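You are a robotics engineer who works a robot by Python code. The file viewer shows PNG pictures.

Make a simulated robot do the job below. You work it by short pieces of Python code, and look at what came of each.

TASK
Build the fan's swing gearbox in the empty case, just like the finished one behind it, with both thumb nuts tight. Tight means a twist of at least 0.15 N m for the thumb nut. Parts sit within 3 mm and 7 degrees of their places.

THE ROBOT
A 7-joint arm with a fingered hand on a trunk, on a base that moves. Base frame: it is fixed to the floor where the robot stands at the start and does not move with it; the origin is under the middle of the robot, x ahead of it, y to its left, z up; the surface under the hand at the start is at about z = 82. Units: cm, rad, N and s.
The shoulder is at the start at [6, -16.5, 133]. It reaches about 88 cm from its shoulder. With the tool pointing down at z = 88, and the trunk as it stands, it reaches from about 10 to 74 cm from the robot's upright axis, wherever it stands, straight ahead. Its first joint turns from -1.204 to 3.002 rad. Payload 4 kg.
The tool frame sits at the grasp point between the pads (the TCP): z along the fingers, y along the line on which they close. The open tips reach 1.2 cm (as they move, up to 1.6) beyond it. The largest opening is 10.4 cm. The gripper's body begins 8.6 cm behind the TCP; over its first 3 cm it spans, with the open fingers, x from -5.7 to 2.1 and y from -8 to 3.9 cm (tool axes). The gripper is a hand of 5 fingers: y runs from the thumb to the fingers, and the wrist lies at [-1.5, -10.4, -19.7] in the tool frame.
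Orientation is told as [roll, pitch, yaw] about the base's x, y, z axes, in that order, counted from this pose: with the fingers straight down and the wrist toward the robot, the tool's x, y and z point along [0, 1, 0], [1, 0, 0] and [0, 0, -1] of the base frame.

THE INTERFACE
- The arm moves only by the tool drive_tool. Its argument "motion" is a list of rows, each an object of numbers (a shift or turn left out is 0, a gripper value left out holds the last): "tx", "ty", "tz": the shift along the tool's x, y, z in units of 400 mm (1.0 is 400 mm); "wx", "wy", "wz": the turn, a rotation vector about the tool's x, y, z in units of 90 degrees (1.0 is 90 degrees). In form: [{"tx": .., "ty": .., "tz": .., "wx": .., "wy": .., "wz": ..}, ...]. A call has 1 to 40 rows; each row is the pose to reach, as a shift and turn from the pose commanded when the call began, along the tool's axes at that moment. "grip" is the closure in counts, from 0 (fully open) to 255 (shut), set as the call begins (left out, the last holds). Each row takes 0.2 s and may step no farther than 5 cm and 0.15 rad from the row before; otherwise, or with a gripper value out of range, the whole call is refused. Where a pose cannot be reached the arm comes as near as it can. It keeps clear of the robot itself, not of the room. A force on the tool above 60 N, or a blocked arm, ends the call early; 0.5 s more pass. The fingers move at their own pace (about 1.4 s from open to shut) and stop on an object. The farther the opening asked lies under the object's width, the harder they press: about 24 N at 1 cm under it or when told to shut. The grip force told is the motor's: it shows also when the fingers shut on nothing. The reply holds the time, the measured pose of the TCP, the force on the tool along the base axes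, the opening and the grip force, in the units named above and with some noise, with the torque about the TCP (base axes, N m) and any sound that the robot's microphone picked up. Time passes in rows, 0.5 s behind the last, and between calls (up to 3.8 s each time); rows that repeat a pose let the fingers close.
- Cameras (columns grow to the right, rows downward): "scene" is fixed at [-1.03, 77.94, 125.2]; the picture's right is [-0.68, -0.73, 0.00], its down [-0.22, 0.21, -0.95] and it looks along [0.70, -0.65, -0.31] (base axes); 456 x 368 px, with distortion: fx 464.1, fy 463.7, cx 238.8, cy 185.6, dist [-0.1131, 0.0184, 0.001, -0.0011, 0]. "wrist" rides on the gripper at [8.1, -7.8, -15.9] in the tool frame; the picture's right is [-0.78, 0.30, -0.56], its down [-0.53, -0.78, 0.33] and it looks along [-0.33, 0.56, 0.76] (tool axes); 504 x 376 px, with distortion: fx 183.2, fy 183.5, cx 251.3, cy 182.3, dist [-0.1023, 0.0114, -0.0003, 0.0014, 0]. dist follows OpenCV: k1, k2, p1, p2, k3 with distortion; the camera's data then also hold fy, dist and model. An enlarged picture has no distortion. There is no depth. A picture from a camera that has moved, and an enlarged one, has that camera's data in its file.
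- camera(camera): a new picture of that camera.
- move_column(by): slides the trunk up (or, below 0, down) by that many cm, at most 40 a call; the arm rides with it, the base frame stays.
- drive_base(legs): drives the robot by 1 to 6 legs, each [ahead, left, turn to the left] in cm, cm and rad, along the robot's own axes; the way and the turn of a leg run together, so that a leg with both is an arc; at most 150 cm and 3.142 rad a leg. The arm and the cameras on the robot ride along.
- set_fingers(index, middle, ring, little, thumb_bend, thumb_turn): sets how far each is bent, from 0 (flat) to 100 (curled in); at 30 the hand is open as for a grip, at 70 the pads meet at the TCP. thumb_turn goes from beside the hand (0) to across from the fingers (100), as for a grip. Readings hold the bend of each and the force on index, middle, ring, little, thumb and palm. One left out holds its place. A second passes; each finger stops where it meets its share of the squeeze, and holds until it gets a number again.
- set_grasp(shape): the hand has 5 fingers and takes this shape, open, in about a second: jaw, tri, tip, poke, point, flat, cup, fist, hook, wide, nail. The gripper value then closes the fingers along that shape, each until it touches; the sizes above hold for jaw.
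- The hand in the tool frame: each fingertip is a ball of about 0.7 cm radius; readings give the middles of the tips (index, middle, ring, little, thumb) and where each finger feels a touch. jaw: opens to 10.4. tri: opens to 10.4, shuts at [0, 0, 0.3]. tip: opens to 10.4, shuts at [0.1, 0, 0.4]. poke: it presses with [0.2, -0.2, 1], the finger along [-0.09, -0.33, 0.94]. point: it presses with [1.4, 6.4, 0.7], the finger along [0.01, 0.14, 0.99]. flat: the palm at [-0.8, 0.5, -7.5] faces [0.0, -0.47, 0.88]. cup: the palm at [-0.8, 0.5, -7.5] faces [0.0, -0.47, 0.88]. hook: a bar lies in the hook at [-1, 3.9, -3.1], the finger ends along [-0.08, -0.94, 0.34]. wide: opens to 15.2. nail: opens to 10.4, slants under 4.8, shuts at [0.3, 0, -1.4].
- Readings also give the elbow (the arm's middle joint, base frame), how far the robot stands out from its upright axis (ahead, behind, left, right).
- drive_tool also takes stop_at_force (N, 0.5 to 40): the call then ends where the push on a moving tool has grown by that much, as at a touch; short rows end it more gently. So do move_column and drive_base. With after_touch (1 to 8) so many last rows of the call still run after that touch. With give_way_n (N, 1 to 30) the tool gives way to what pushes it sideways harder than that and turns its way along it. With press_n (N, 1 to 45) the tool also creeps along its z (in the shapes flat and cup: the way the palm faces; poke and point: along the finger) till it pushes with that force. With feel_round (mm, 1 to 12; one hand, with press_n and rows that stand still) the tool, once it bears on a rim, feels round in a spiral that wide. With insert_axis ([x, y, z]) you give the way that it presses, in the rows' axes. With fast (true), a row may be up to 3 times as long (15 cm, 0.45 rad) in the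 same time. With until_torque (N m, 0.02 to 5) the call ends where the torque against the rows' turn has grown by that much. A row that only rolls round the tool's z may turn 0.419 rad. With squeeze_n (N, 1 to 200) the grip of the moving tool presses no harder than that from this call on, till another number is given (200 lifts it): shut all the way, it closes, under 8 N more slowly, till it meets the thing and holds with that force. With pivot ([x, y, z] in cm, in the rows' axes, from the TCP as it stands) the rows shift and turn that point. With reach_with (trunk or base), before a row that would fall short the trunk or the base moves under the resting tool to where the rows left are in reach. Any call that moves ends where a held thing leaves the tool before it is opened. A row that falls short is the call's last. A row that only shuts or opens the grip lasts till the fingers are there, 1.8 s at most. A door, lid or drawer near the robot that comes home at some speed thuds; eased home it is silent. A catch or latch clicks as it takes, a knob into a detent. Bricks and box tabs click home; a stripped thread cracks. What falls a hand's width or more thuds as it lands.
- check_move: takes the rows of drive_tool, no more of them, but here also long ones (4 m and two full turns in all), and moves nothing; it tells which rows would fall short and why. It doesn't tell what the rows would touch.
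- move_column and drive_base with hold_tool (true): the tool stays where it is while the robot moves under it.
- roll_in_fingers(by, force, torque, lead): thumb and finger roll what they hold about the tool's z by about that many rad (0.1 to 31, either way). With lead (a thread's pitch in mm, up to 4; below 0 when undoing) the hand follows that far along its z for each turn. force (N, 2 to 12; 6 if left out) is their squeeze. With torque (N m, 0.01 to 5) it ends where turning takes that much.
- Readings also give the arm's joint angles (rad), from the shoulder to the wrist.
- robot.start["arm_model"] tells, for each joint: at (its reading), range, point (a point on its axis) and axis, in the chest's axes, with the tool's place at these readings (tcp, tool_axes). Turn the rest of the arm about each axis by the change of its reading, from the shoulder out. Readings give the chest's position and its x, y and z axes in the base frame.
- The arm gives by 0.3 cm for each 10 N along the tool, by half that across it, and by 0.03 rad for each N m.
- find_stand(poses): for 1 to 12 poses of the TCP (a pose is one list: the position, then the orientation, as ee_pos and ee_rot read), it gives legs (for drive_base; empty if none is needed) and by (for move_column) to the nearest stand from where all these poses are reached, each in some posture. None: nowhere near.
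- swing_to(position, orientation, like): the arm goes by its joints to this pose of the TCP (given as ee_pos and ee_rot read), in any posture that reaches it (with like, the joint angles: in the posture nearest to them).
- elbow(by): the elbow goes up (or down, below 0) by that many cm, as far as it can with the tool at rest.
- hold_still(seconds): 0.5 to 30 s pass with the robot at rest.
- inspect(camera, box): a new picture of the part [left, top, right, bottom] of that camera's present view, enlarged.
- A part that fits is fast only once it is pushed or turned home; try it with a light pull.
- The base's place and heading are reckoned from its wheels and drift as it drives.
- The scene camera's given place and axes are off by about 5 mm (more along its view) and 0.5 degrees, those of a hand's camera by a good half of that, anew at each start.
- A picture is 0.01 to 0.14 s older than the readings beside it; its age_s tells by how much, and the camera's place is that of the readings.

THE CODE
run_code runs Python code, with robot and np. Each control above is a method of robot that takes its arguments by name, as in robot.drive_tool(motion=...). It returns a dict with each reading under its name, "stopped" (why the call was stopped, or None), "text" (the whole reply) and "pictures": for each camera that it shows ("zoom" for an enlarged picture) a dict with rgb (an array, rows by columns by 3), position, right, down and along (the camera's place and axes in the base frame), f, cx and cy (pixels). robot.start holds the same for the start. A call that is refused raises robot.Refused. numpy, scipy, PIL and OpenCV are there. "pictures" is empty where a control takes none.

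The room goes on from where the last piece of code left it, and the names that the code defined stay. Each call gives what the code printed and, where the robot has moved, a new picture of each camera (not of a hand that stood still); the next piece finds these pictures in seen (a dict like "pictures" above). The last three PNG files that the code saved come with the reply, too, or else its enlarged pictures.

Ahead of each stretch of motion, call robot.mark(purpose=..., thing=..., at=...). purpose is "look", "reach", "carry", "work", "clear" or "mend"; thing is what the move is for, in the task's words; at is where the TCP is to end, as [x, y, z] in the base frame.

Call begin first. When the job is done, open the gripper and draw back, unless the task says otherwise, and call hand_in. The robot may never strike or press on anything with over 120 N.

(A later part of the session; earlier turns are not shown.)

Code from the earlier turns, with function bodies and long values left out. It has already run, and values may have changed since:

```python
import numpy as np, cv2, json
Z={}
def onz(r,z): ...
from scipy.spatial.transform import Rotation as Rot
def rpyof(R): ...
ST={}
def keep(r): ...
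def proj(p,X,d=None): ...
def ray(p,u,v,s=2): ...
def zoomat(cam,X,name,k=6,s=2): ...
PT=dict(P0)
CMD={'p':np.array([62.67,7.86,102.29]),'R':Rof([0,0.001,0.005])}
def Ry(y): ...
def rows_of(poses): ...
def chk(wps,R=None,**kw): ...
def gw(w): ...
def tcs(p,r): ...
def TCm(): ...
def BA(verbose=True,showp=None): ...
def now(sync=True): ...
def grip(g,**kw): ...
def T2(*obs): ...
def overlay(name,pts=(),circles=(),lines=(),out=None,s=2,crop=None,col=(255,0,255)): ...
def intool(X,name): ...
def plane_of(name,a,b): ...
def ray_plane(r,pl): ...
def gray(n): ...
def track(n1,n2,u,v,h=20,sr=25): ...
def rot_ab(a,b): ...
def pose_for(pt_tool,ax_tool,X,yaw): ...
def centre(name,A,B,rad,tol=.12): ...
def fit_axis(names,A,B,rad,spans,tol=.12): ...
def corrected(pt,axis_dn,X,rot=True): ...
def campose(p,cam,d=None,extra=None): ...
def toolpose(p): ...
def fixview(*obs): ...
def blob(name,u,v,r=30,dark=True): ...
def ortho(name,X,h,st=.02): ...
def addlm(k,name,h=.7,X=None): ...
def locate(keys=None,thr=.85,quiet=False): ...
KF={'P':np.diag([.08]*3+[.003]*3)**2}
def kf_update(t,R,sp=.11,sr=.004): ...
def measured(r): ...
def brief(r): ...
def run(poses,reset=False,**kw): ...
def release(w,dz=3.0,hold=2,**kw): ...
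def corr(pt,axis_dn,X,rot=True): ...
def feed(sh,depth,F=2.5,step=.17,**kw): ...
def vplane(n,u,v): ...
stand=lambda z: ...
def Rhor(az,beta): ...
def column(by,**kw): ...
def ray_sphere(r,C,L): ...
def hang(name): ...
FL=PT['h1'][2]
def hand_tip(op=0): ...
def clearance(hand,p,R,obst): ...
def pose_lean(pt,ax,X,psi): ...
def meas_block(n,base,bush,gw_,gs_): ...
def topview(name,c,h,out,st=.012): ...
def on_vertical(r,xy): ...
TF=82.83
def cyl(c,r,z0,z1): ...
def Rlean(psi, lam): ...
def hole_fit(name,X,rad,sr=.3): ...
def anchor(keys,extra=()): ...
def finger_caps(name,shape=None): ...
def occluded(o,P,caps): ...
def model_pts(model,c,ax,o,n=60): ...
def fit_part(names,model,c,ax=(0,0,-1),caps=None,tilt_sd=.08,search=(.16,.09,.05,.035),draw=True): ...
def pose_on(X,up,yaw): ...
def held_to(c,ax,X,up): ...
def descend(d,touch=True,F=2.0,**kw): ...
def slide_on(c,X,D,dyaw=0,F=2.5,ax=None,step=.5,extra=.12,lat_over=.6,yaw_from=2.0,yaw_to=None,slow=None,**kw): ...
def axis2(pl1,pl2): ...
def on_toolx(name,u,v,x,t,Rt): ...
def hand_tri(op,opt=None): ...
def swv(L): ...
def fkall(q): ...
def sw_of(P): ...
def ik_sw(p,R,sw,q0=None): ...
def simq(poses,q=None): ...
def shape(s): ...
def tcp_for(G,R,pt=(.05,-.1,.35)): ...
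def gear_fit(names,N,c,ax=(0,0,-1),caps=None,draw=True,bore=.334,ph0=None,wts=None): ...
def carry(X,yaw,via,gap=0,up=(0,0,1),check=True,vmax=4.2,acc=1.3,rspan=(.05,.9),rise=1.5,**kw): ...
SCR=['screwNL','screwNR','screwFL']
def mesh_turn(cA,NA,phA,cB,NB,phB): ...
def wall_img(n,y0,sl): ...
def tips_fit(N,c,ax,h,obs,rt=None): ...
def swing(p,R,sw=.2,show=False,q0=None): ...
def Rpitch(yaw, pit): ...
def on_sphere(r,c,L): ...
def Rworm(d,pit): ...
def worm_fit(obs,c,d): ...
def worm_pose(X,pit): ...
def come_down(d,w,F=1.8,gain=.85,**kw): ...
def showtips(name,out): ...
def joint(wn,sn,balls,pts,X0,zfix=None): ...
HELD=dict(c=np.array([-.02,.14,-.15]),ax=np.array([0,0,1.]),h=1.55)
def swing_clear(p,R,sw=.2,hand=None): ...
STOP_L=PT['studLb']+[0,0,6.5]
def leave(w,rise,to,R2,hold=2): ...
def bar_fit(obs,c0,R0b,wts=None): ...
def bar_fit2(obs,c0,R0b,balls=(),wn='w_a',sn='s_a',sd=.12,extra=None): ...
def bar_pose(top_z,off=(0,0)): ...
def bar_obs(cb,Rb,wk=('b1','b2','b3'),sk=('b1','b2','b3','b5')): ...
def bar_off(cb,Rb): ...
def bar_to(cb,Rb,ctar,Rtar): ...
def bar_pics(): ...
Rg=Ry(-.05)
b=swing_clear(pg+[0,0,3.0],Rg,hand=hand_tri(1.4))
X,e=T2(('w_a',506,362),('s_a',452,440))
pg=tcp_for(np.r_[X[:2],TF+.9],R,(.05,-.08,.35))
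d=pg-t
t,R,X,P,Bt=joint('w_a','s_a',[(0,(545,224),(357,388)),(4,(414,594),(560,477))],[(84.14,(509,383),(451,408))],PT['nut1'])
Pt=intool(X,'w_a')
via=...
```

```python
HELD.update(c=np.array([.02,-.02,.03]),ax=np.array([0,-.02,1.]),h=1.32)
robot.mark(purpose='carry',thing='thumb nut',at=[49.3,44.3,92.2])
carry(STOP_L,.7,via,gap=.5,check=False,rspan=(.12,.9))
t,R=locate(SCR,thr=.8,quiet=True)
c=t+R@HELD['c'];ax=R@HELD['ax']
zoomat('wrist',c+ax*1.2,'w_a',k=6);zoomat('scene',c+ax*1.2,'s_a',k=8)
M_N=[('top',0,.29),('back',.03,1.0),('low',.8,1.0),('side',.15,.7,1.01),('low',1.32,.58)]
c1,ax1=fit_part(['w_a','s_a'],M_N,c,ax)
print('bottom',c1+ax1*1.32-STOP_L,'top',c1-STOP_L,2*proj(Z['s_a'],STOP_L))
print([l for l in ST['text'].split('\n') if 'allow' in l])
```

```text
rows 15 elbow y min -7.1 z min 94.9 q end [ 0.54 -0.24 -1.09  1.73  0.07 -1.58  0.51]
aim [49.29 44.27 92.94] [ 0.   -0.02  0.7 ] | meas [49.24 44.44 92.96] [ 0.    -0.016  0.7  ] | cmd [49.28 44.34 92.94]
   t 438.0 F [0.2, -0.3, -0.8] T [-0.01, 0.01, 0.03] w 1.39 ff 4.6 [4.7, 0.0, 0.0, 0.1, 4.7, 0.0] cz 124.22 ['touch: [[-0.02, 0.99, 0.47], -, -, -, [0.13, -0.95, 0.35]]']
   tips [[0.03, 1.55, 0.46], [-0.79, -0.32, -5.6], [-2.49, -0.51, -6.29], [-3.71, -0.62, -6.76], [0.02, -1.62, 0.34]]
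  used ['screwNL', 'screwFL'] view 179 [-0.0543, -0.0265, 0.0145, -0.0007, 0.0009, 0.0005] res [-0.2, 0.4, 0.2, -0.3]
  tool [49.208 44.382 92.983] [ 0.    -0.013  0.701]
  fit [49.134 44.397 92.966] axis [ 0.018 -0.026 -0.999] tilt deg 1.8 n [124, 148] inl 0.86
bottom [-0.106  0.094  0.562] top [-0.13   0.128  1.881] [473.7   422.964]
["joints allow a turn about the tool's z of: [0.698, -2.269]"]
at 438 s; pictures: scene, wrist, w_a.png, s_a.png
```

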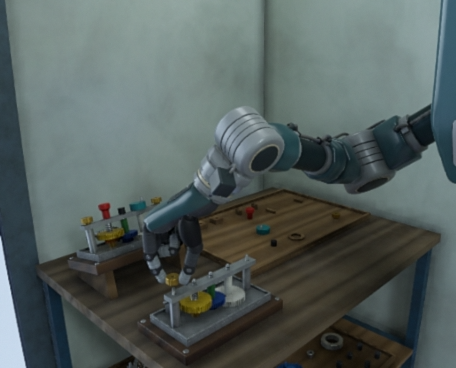

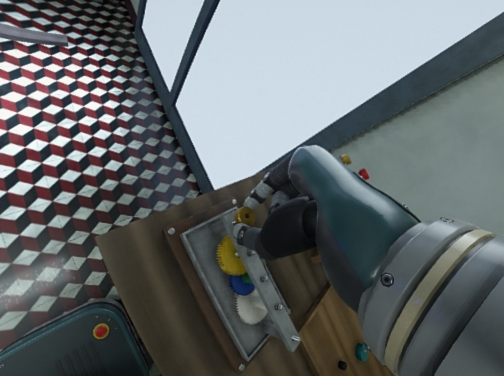

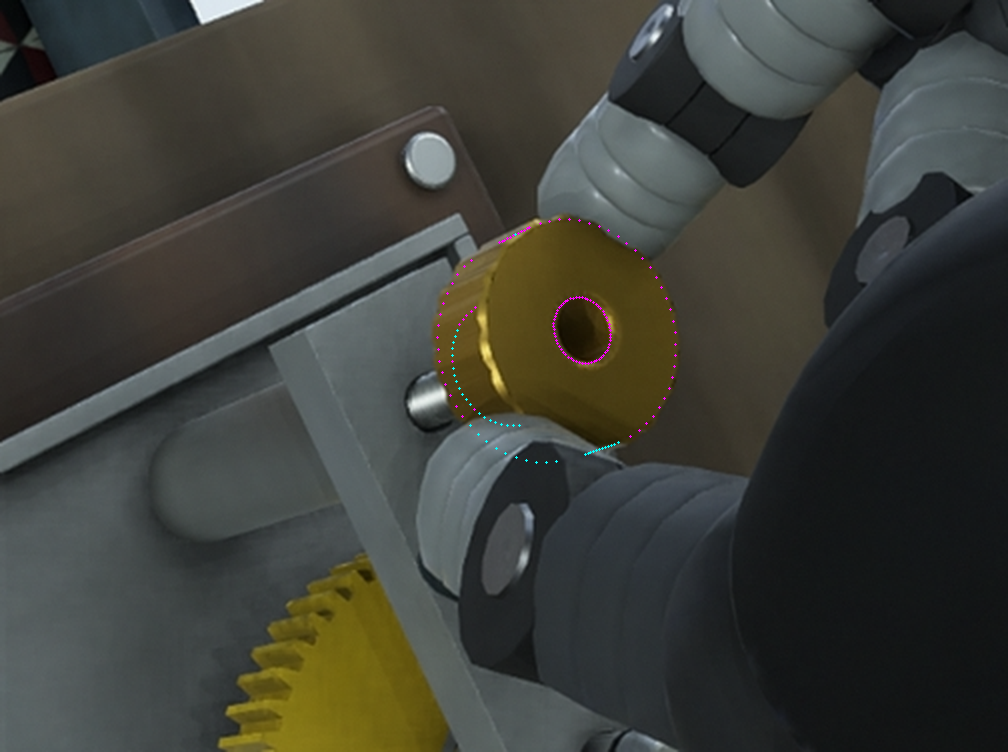

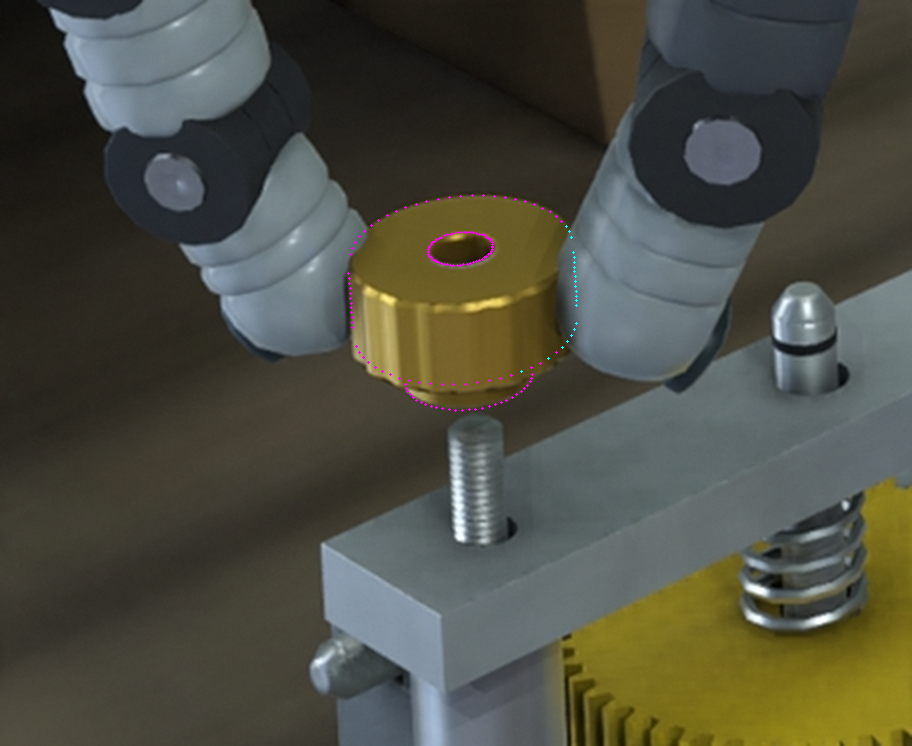

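```python
axm=(ax1+np.array([0,0,-1.])*.5);axm/=np.linalg.norm(axm)
p0,Rc=CMD['p'].copy(),CMD['R'].copy();Q=rot_ab(axm,[0,0,-1]);lat=np.r_[(STOP_L-c1)[:2],0]+(np.r_[(axm*1.32-ax1*1.32)[:2],0])
ps=[]
for z in (.1,.25,.4,.52,.62,.72,.82,.92,1.02):
    f=min(1,z/.25);Qf=Rot.from_rotvec(Rot.from_matrix(Q).as_rotvec()*f).as_matrix();ps.append((c1+lat*f-[0,0,z]+Qf@(p0-c1),Qf@Rc))
r=run(ps,stop_at_force=1.8);print(r['stopped'])
t,R=locate(SCR,thr=.8,quiet=True)
c=t+R@HELD['c'];ax=R@HELD['ax']
zoomat('wrist',c+ax*1.0,'w_a',k=6);zoomat('scene',STOP_L+[0,0,.4],'s_a',k=8)
c1,ax1=fit_part(['w_a','s_a'],M_N,c,ax)
print('bottom',c1+ax1*1.32-STOP_L,'top',c1-STOP_L)
```

```text
aim [49.4  44.22 91.92] [ 0.021 -0.021  0.699] | meas [49.43 44.27 91.94] [ 0.019 -0.022  0.702] | cmd [49.41 44.23 91.92]
   t 440.3 F [-0.2, 0.0, 0.2] T [0.01, 0.01, -0.01] w 1.4 ff 4.9 [4.6, 0.0, 0.0, 0.0, 4.7, 0.0] cz 124.23 ['touch: [[-0.11, 1.0, 0.41], -, -, -, [0.02, -1.03, 0.32]]']
   tips [[0.03, 1.55, 0.46], [-0.79, -0.32, -5.6], [-2.49, -0.51, -6.29], [-3.71, -0.62, -6.76], [-0.09, -1.64, 0.3]]
None
  used ['screwNL', 'screwFL'] view 180 [-0.0346, -0.0449, -0.0098, -0.0012, 0.0009, 0.0006] res [0.0, 0.3, -0.1, -0.2]
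  tool [49.402 44.245 91.965] [ 0.019 -0.021  0.702]
  fit [49.413 44.186 91.908] axis [-0.035  0.038 -0.999] tilt deg 3.0 n [121, 141] inl 0.87
bottom [ 0.104 -0.033 -0.495] top [ 0.15  -0.083  0.823]
at 440 s; pictures: scene, wrist, w_a.png, s_a.png
```

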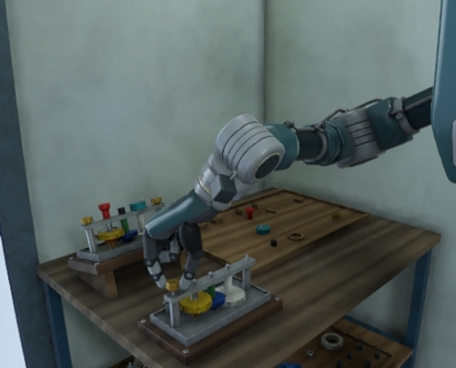

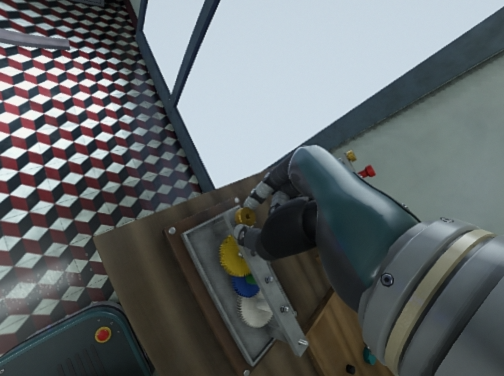

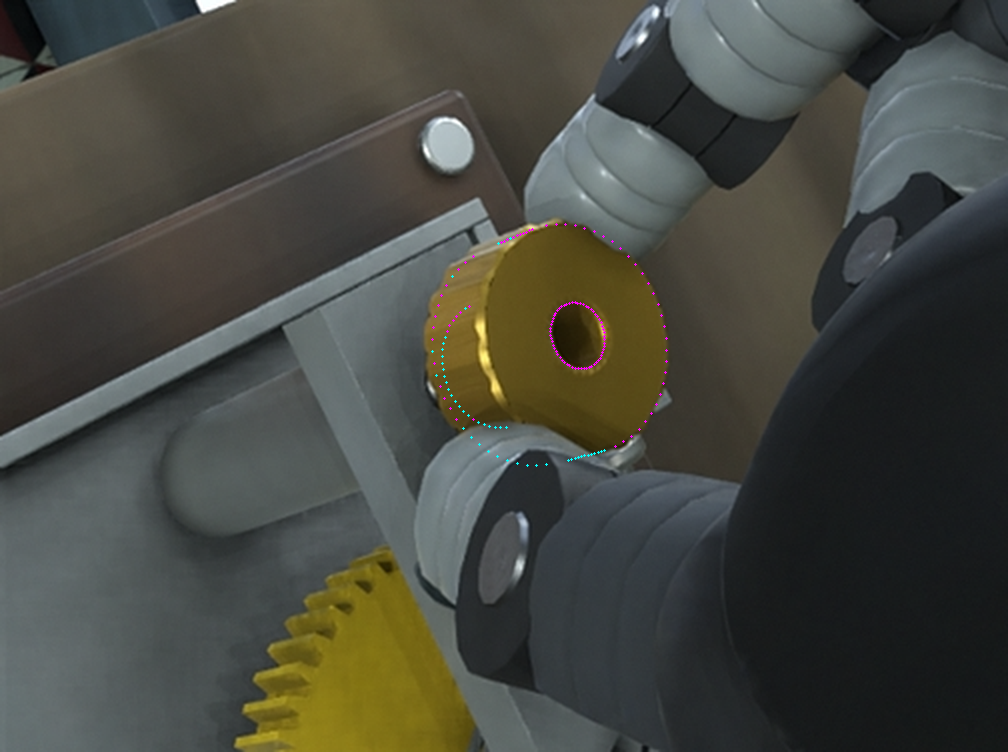

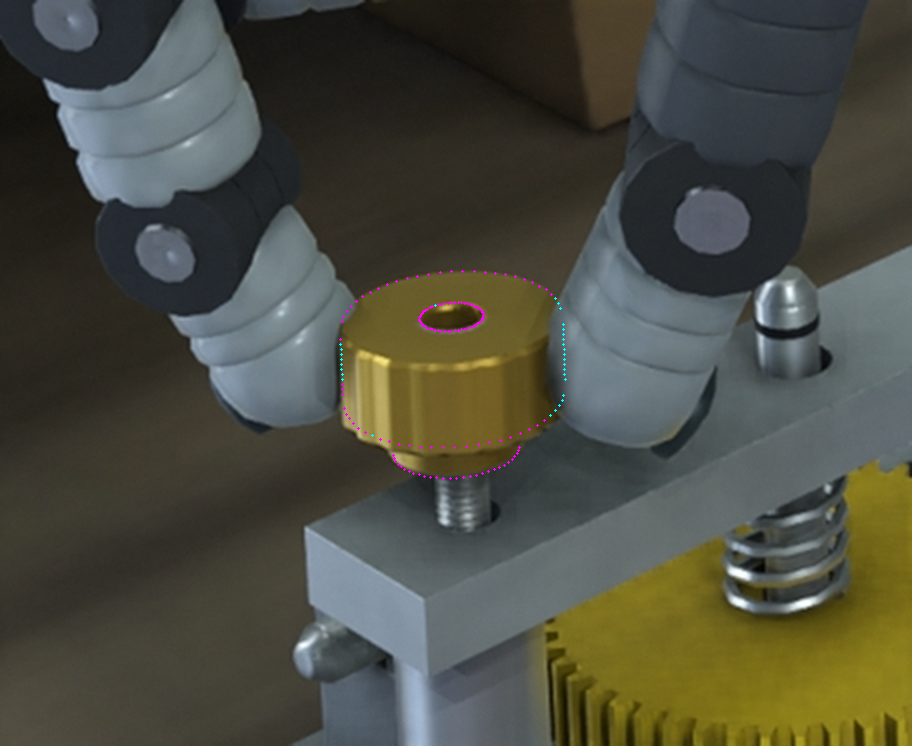

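```python
p0,Rc=CMD['p'].copy(),CMD['R'].copy();Q=rot_ab(ax1*.5+np.array([0,0,-.5]),[0,0,-1]);lat=np.array([-.09,.04,0])
ps=[]
for z in (.06,.14,.22,.3,.38,.46,.54,.62,.7):
    f=min(1,z/.14);Qf=Rot.from_rotvec(Rot.from_matrix(Q).as_rotvec()*f).as_matrix();ps.append((c1+lat*f-[0,0,z]+Qf@(p0-c1),Qf@Rc))
r=run(ps,stop_at_force=1.8);print(r['stopped'])
t,R=locate(SCR,thr=.8,quiet=True)
c=t+R@HELD['c'];ax=R@HELD['ax']
zoomat('wrist',c+ax*1.0,'w_a',k=6);zoomat('scene',STOP_L+[0,0,.4],'s_a',k=8)
M_N=[('top',0,.29),('back',.03,1.0),('low',.88,1.02),('side',.15,.7,1.02),('low',1.32,.58)]
c1,ax1=fit_part(['w_a','s_a'],M_N,c,ax)
print('bottom',c1+ax1*1.32-STOP_L,'top',c1-STOP_L)
```

```text
aim [49.32 44.27 91.22] [-0.005 -0.022  0.7  ] | meas [49.3  44.26 91.74] [-0.002 -0.022  0.701] | cmd [49.32 44.27 91.74]
   t 441.8 F [0.9, 0.7, -1.4] T [0.03, 0.02, -0.02] w 1.06 ff 4.4 [5.4, 0.0, 0.1, 0.0, 4.7, 0.0] cz 124.23 ['touch: [[0.02, 0.99, 0.42], -, -, -, [0.02, -0.94, 0.45]]', "stopped in row 5: the force on the tool changed by as much as was asked; the commanded pose now lies on the row's line, as far along as the tool got"]
   tips [[0.01, 1.46, 0.51], [-0.79, -0.32, -5.6], [-2.49, -0.51, -6.29], [-3.71, -0.62, -6.76], [-0.02, -1.62, 0.4]]
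stopped in row 5: the force on the tool changed by as much as was asked; the commanded pose now lies on the row's line, as far along as the tool got
  used ['screwNL', 'screwFL'] view 181 [-0.0306, -0.0082, -0.0154, -0.0002, 0.001, 0.0019] res [0.2, 0.5, -0.3, -0.5]
  tool [49.279 44.276 91.716] [-0.001 -0.021  0.702]
  fit [49.296 44.246 91.567] axis [ 0.016 -0.003 -1.   ] tilt deg 1.0 n [116, 135] inl 0.93
bottom [ 0.054 -0.026 -0.838] top [ 0.033 -0.022  0.482]
at 442 s; pictures: scene, wrist, w_a.png, s_a.png
```

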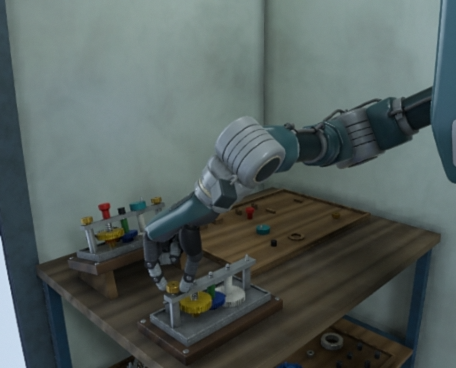

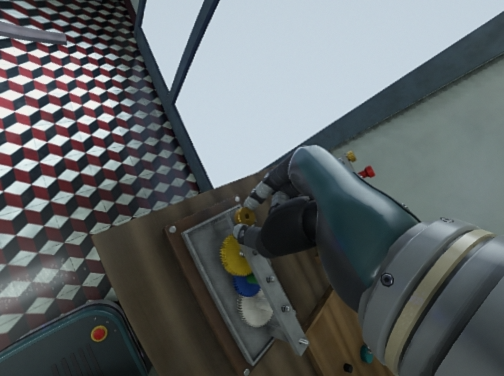

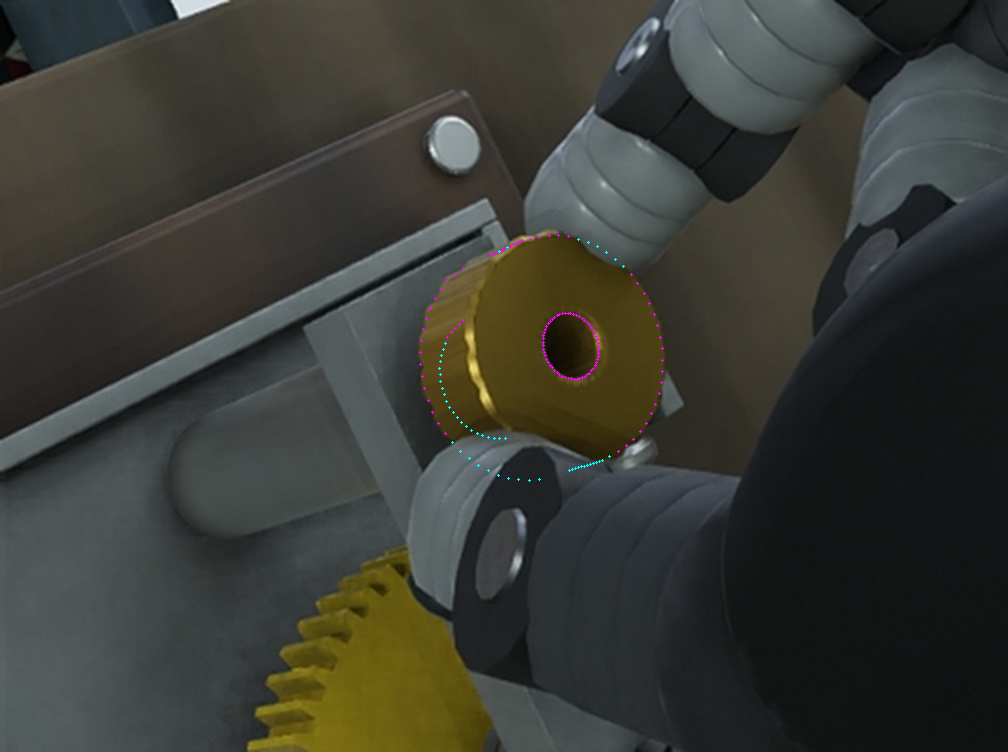

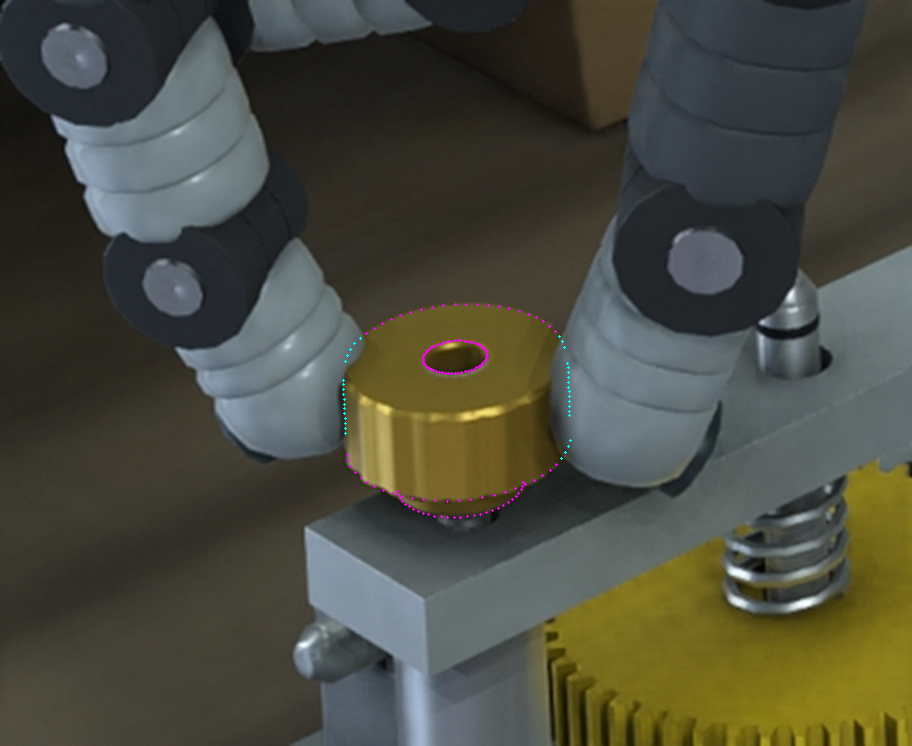

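```python
robot.mark(purpose='work',thing='thumb nut',at=[49.3,44.3,91.25])
r=run([(CMD['p']+[0,0,-.2],Ry(.7))],grip=gw(2.45),squeeze_n=20)
r=keep(robot.roll_in_fingers(by=12.5,force=6,lead=.8,torque=.2));print(r['text'][-900:])
def resync(r):
    t,R=measured(r);CMD['p']=t.copy();CMD['R']=R.copy();KF['P']=np.diag([.08]*3+[.003]*3)**2
resync(r)
t,R=locate(SCR,thr=.8,quiet=True)
zoomat('wrist',STOP_L+[0,0,0],'w_a',k=6);zoomat('scene',STOP_L+[0,0,.4],'s_a',k=8)
c1,ax1=fit_part(['w_a','s_a'],M_N,STOP_L+[0,0,.35],[0,0,-1]);print('top',c1-STOP_L)
```

```text
aim [49.32 44.27 91.54] [0.  0.  0.7] | meas [49.35 44.18 91.45] [-0.004  0.001  0.702] | cmd [49.32 44.27 91.54]
   t 443.2 F [0.8, 0.2, 0.0] T [-0.01, 0.0, -0.01] w 2.55 ff 0.0 [0.0, 0.0, 0.1, 0.1, 0.0, 0.0] cz 124.23 []
   tips [[0.06, 1.95, 0.4], [-0.91, -0.42, -4.85], [-2.49, -0.6, -5.67], [-3.72, -0.71, -6.31], [-0.06, -2.1, 0.34]]
t: 479.3
ee_pos: [49.24, 44.19, 91.34]
ee_rot: [-0.004, 0.002, 0.702]
force: [-0.4, -0.2, -0.5]
mean force: [0.37, -0.02, 0.05]
torque: [-0.03, 0.03, 0.0]
gripper_width: 2.33
finger_force: 0.1
shape: tip
bend: [60.0, 95.0, 97.0, 98.0, 63.0, 100.0]
finger forces: [0.0, 0.1, 0.0, 0.1, 0.1, 0.1]
fingertips: [[0.55, 1.99, 0.33], [-0.93, -0.43, -5.17], [-2.43, -0.8, -5.75], [-3.59, -0.79, -6.53], [-0.44, -1.81, 0.22]]
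joint angles: [1.059, -0.099, -1.545, 1.696, 0.506, -1.388, 1.073]
elbow: [46.36, 4.61, 107.77]
trunk travel left (down, up): [-73.7, 17.3]
robot x, y, heading: [11.16, 15.65, 0.01]
stands out: [44.3, 24.0, 32.5, 24.0]
chest position: [11.31, 15.7, 124.23]
chest axes: [[1.0, 0.006, -0.0023], [-0.006, 1.0, 0.0001], [0.0023, 0.0, 1.0]]
fingers rolled: 12.549
strokes: 17
  used ['screwNL'] view 183 [-0.0536, 0.0243, -0.0118, 0.0006, 0.0014, 0.0002] res [-0.2, -0.0]
  tool [49.293 44.171 91.327] [-0.001  0.003  0.701]
  fit [49.295 44.241 91.356] axis [ 0.019 -0.01  -1.   ] tilt deg 1.3 n [144, 171] inl 0.93
top [ 0.031 -0.027  0.271]
at 479 s; pictures: scene, wrist, w_a.png, s_a.png
```

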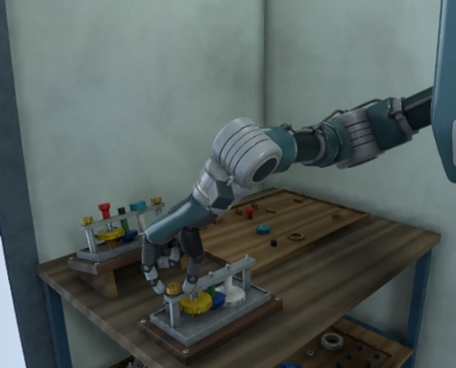

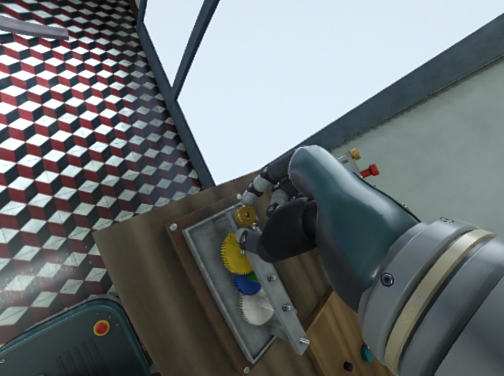

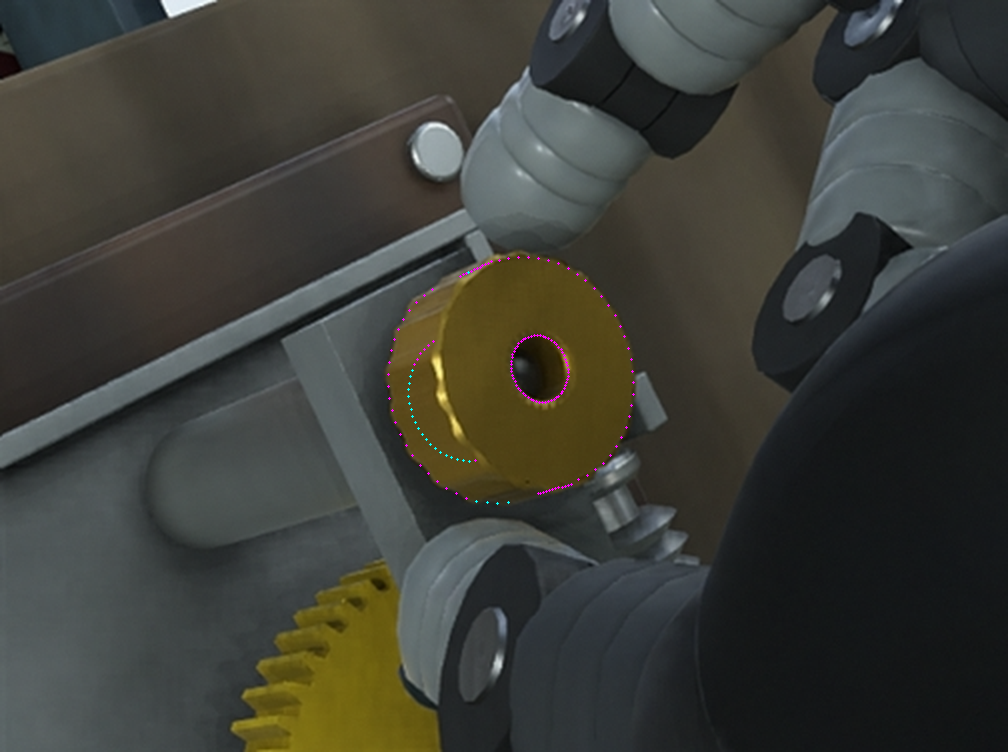

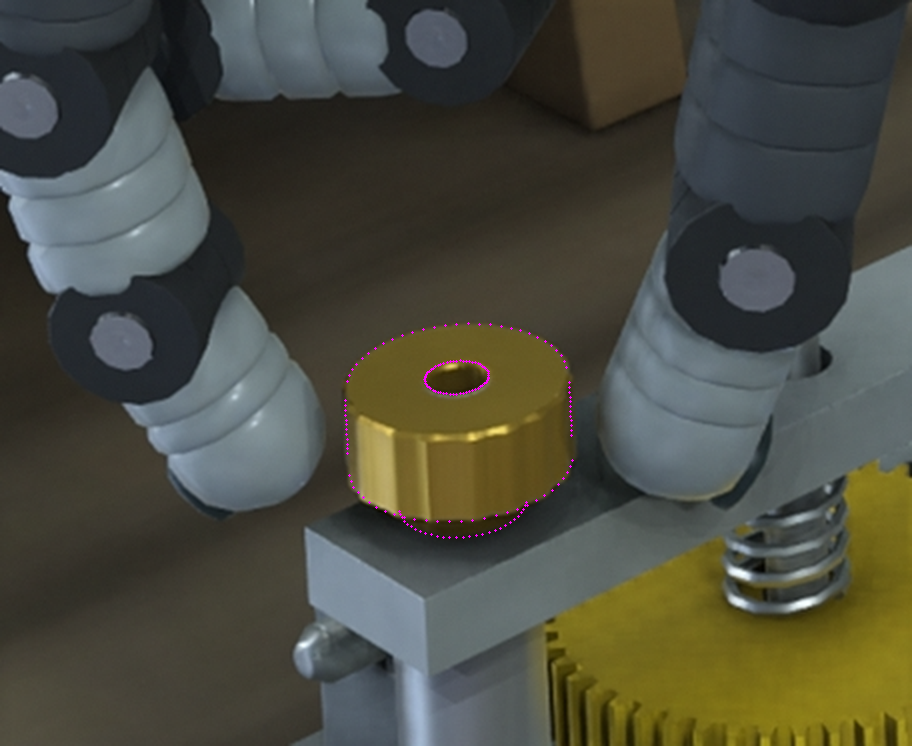

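```python
r=keep(robot.roll_in_fingers(by=9,force=8,lead=.8,torque=.22));print(r['text'][:300],'...',r['text'][-500:])
resync(r)
t,R=locate(SCR,thr=.8,quiet=True)
zoomat('wrist',STOP_L+[0,0,0],'w_a',k=6);zoomat('scene',STOP_L+[0,0,.4],'s_a',k=8)
c1,ax1=fit_part(['w_a','s_a'],M_N,STOP_L+[0,0,.25],[0,0,-1]);print('top',c1-STOP_L)
```

```text
t: 509.9
ee_pos: [49.27, 44.14, 91.18]
ee_rot: [-0.004, 0.002, 0.702]
force: [-0.7, -0.1, -0.7]
mean force: [0.02, 0.15, -0.06]
torque: [-0.01, -0.03, -0.02]
gripper_width: 2.28
finger_force: 0.1
shape: tip
bend: [61.0, 96.0, 97.0, 98.0, 64.0, 100.0]
finger forces: [0.0, 0.0, 0.1, 0.1, 0.0, 0.0]
fin ... .0, 0.0]
fingertips: [[0.5, 1.79, 0.47], [-0.81, -0.27, -5.16], [-2.59, -0.69, -5.76], [-3.57, -0.77, -6.54], [-0.65, -1.77, 0.33]]
joint angles: [1.058, -0.099, -1.546, 1.695, 0.504, -1.386, 1.073]
elbow: [46.25, 4.82, 107.4]
trunk travel left (down, up): [-73.7, 17.3]
robot x, y, heading: [11.16, 15.65, 0.01]
stands out: [44.3, 24.0, 32.5, 24.0]
chest position: [11.31, 15.7, 124.23]
chest axes: [[1.0, 0.006, -0.0023], [-0.006, 1.0, 0.0001], [0.0023, 0.0, 1.0]]
fingers rolled: 8.954
strokes: 14
  used ['screwNL'] view 184 [-0.0503, -0.0368, -0.0137, -0.0009, 0.0014, -0.0002] res [-0.1, 0.1]
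  tool [49.308 44.192 91.106] [-0.004  0.003  0.7  ]
  fit [49.226 44.275 91.299] axis [ 0.011 -0.019 -1.   ] tilt deg 1.2 n [147, 170] inl 0.95
top [-0.038  0.007  0.214]
at 510 s; pictures: scene, wrist, w_a.png, s_a.png
```

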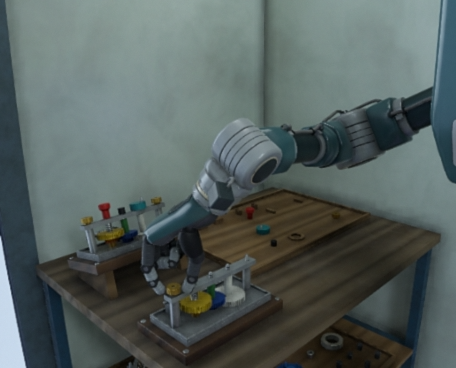

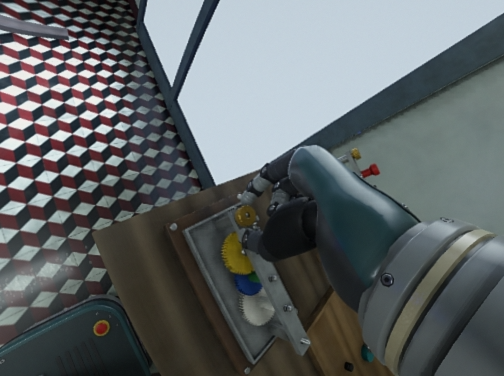

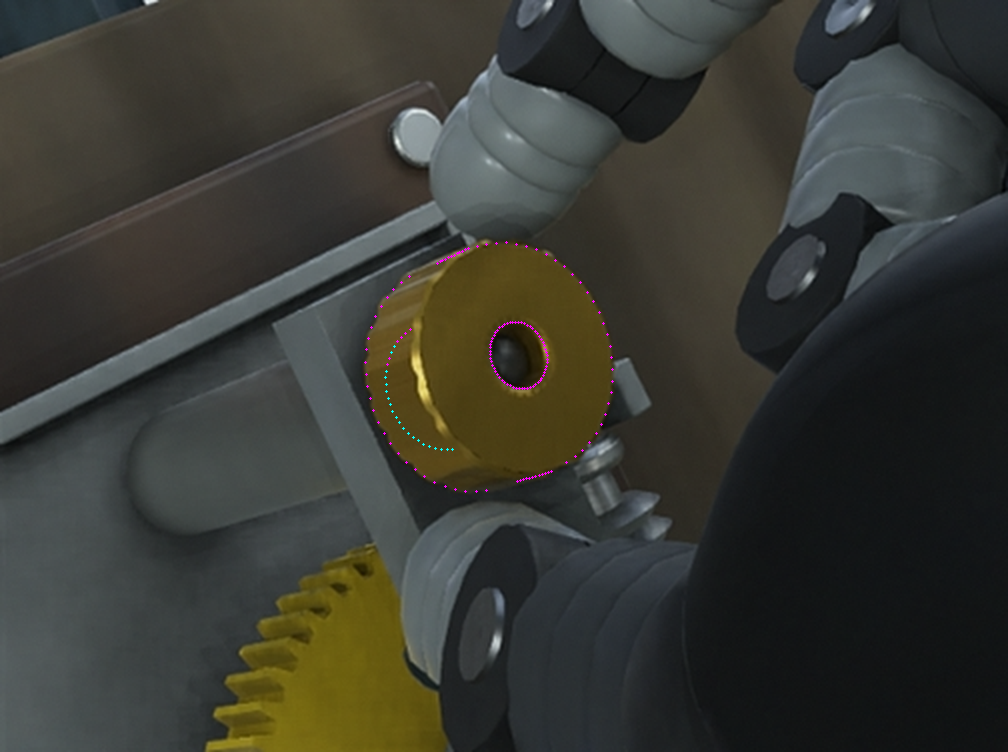

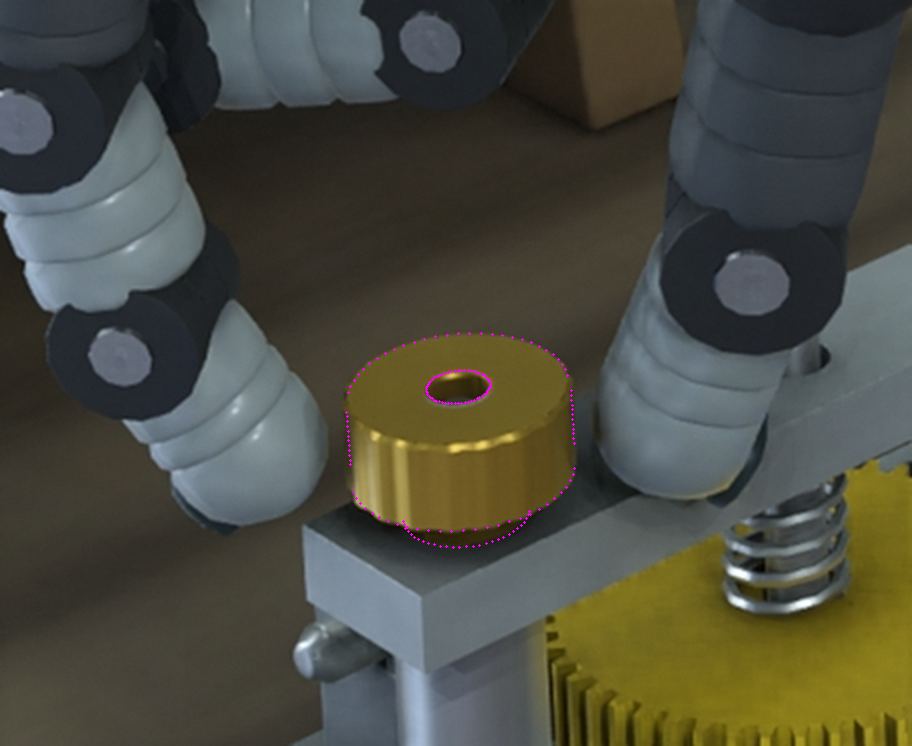

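```python
for v in [(455,357),(457,378),(459,387)]: print(on_vertical(ray(Z['s_a'],*v),PT['studLb'])[2]-FL)
A=[robot.camera(camera='scene') for i in range(6)]
print([ (a.get('t'),a.get('torque'),a.get('force')) for a in A]);print(A[0]['text'][:300])
print(intool(STOP_L+[0,0,.22],'w_a'))
```

```text
7.00546336088658
6.78866402986452
6.694645464569064
[(None, None, None), (None, None, None), (None, None, None), (None, None, None), (None, None, None), (None, None, None)]
taken
[ 0.087  0.014 -0.199]
at 510 s; pictures: none, as the robot has not moved
```

```python
p1=CMD['p']+CMD['R']@[.04,.07,-.1]
r=run([(p1,Ry(.7))]*3,grip=255,squeeze_n=24)
zoomat('wrist',STOP_L+[0,0,0],'w_a',k=6);zoomat('scene',STOP_L+[0,0,.4],'s_a',k=8)
print([l for l in ST['text'].split('\n') if 'allow' in l])
```

```text
aim [49.35 44.27 91.26] [0.  0.  0.7] | meas [49.45 44.19 91.23] [ 0.001 -0.     0.7  ] | cmd [49.35 44.27 91.26]
   t 511.0 F [-0.7, -2.7, 0.2] T [-0.02, -0.01, -0.07] w 1.64 ff 23.8 [18.1, 0.0, 0.1, 0.1, 20.1, 0.0] cz 124.27 ['mean force: [0.05, -1.37, -0.04]', 'touch: [[0.26, 1.08, 0.28], -, -, -, [-0.03, -1.02, 0.34]]']
   tips [[0.12, 1.39, 0.36], [-0.96, -0.34, -5.01], [-2.52, -0.67, -5.87], [-3.58, -0.75, -6.6], [-0.09, -1.41, 0.34]]
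["joints allow a turn about the tool's z of: [1.047, -2.094]"]
at 511 s; pictures: scene, wrist, w_a.png, s_a.png
```

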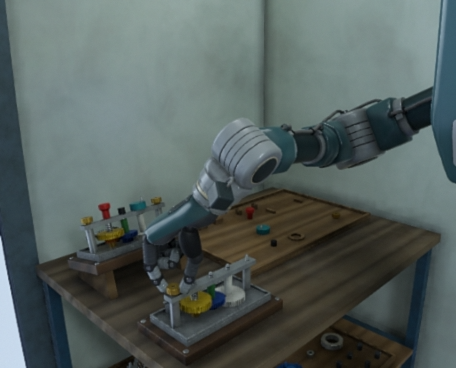

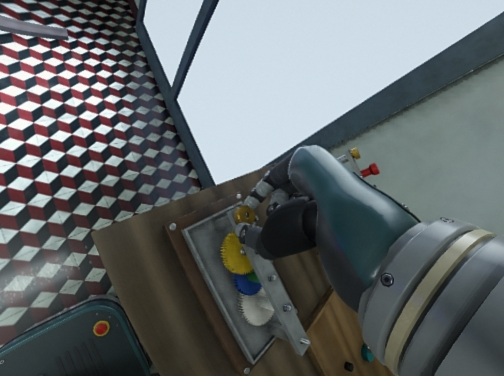

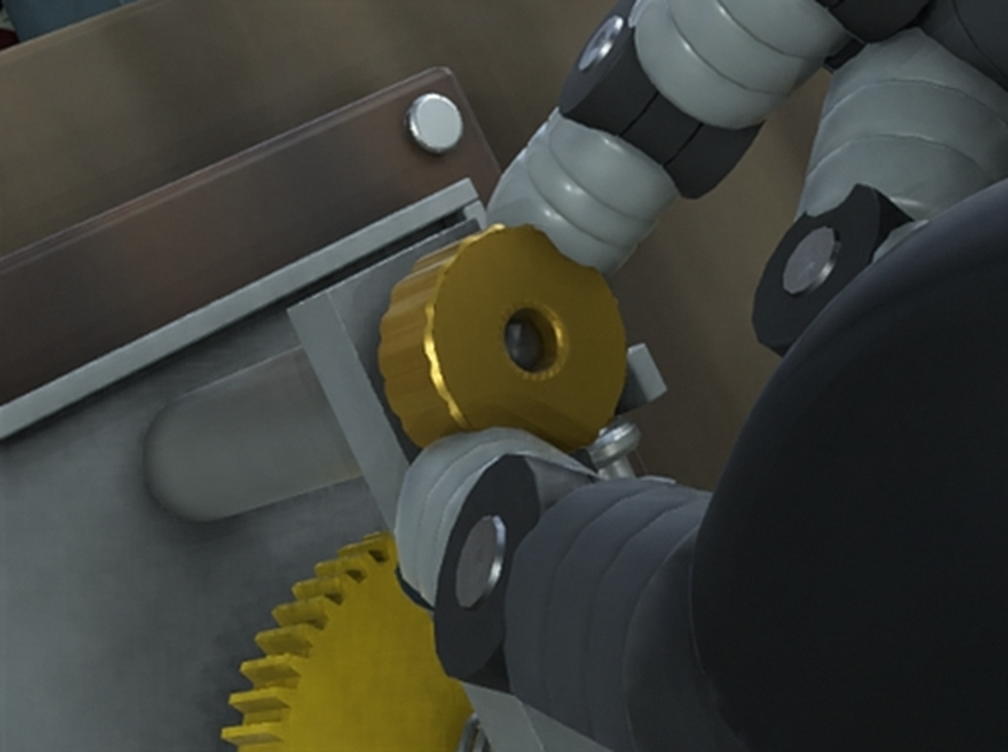

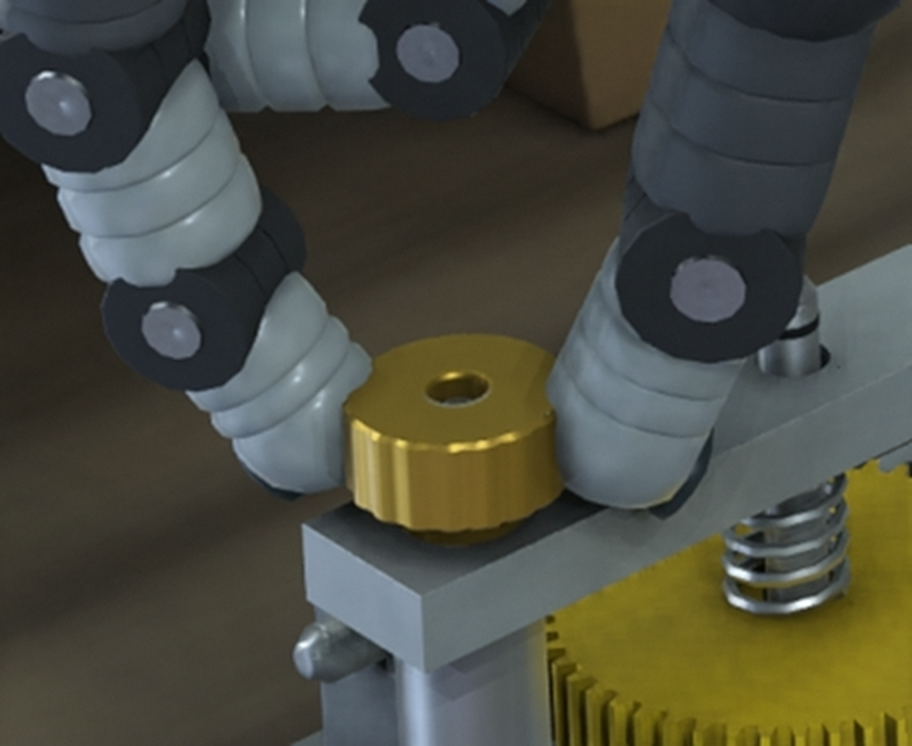

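```python
def twist(total,step,tq,piv=(.08,0,0),**kw):
    p0,Rc=CMD['p'].copy(),CMD['R'].copy();c=p0+Rc@np.array(piv);n=int(np.ceil(abs(total)/step));ps=[]
    for a in np.linspace(0,total,n+1)[1:]:
        Q=Rot.from_rotvec([0,0,-a]).as_matrix();ps.append((c+Q@(p0-c),Q@Rc))
    r=keep(robot.drive_tool(motion=rows_of(ps),until_torque=tq,**kw));t,R=measured(r)
    if r['stopped']: resync(r)
    else: CMD['p'],CMD['R']=ps[-1]
    print('meas',t.round(2),rpyof(R).round(3));brief(r);return r
r=twist(.8,.06,.22)
zoomat('wrist',STOP_L+[0,0,0],'w_a',k=6);zoomat('scene',STOP_L+[0,0,.4],'s_a',k=8)
```

```text
meas [49.25 43.75 91.24] [-0.004  0.002 -0.094]
   t 515.8 F [-5.4, -14.2, -0.2] T [-0.02, -0.01, 0.03] w 1.35 ff 23.7 [17.4, 0.0, 0.0, 0.0, 24.5, 0.0] cz 124.25 ['touch: [[0.16, 0.93, 0.26], -, -, -, [0.06, -0.87, 0.23]]']
   tips [[0.02, 1.24, 0.3], [-1.0, -0.17, -5.88], [-2.5, -0.41, -6.48], [-3.7, -0.53, -7.07], [-0.25, -1.19, 0.19]]
at 516 s; pictures: scene, wrist, w_a.png, s_a.png
```

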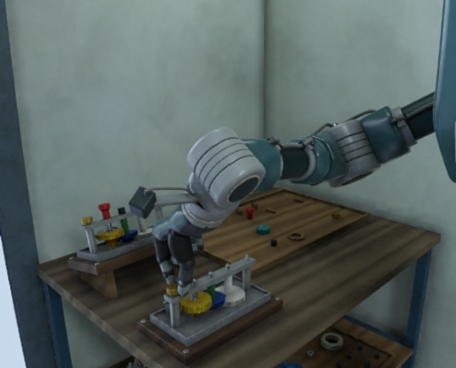

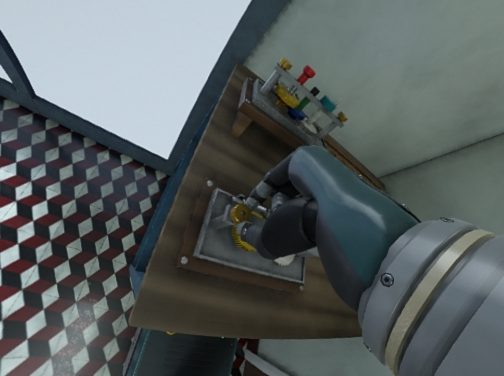

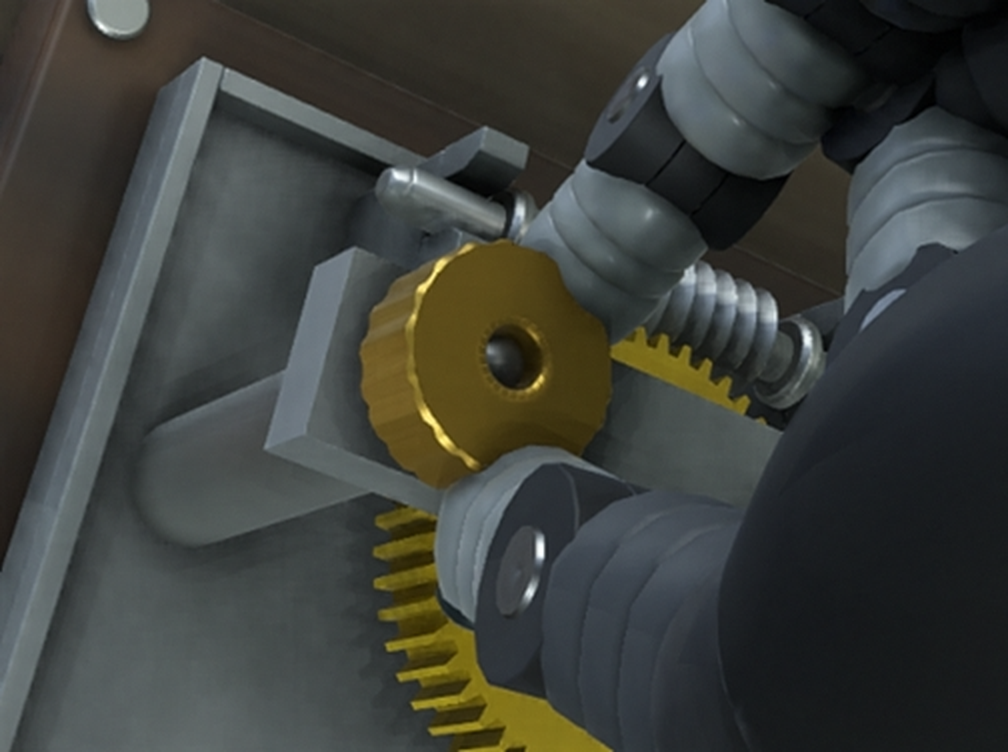

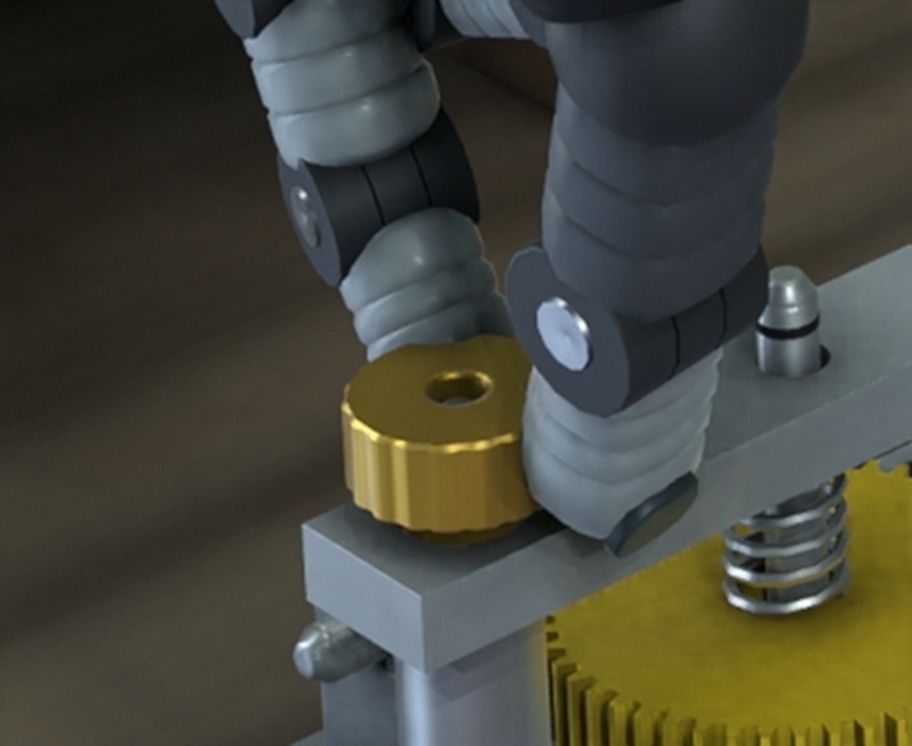

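```python
Z['s_prev']=Z['s_a']
r=run([(CMD['p'].copy(),CMD['R'].copy())]*2,grip=gw(2.6),squeeze_n=20)
t,R=locate(SCR,thr=.8,quiet=True)
zoomat('wrist',STOP_L+[0,0,0],'w_a',k=10);zoomat('scene',STOP_L+[0,0,-.3],'s_b',k=14);zoomat('scene',STOP_L+[0,0,.4],'s_a',k=8,s=0)
c1,ax1=fit_part(['w_a','s_a'],M_N,STOP_L+[0,0,.22],[0,0,-1],draw=False);print('top',c1-STOP_L,intool(c1,'w_a'))
zoomat('scene',PT['mnutR']+[-.8,15.3,-.6],'s_c',k=14)
```

```text
aim [49.29 44.25 91.26] [ 0.   0.  -0.1] | meas [49.38 43.65 91.21] [ 0.003 -0.001 -0.106] | cmd [49.29 44.25 91.26]
   t 518.8 F [-0.1, -0.6, 0.0] T [0.04, 0.0, 0.02] w 2.62 ff 0.1 [0.1, 0.1, 0.0, 0.1, 0.0, 0.0] cz 124.2 ['mean force: [5.86, -5.27, 1.38]']
   tips [[0.03, 2.01, 0.42], [-0.93, -0.42, -4.74], [-2.5, -0.68, -5.51], [-3.75, -0.83, -6.16], [-0.01, -2.17, 0.29]]
  used ['screwNL', 'screwNR', 'screwFL'] view 187 [0.0548, -0.0099, -0.0217, 0.0004, -0.0008, 0.0028] res [0.6, 0.1, -0.1, -0.1, -0.5, -0.1]
  tool [49.429 43.634 91.235] [ 0.003 -0.001 -0.104]
  fit [49.268 44.241 91.266] axis [ 0.013 -0.004 -1.   ] tilt deg 0.8 n [145, 142] inl 0.88
top [ 0.004 -0.027  0.181] [ 0.587 -0.223 -0.029]
at 519 s; pictures: scene, wrist, w_a.png, s_b.png, s_c.png
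```

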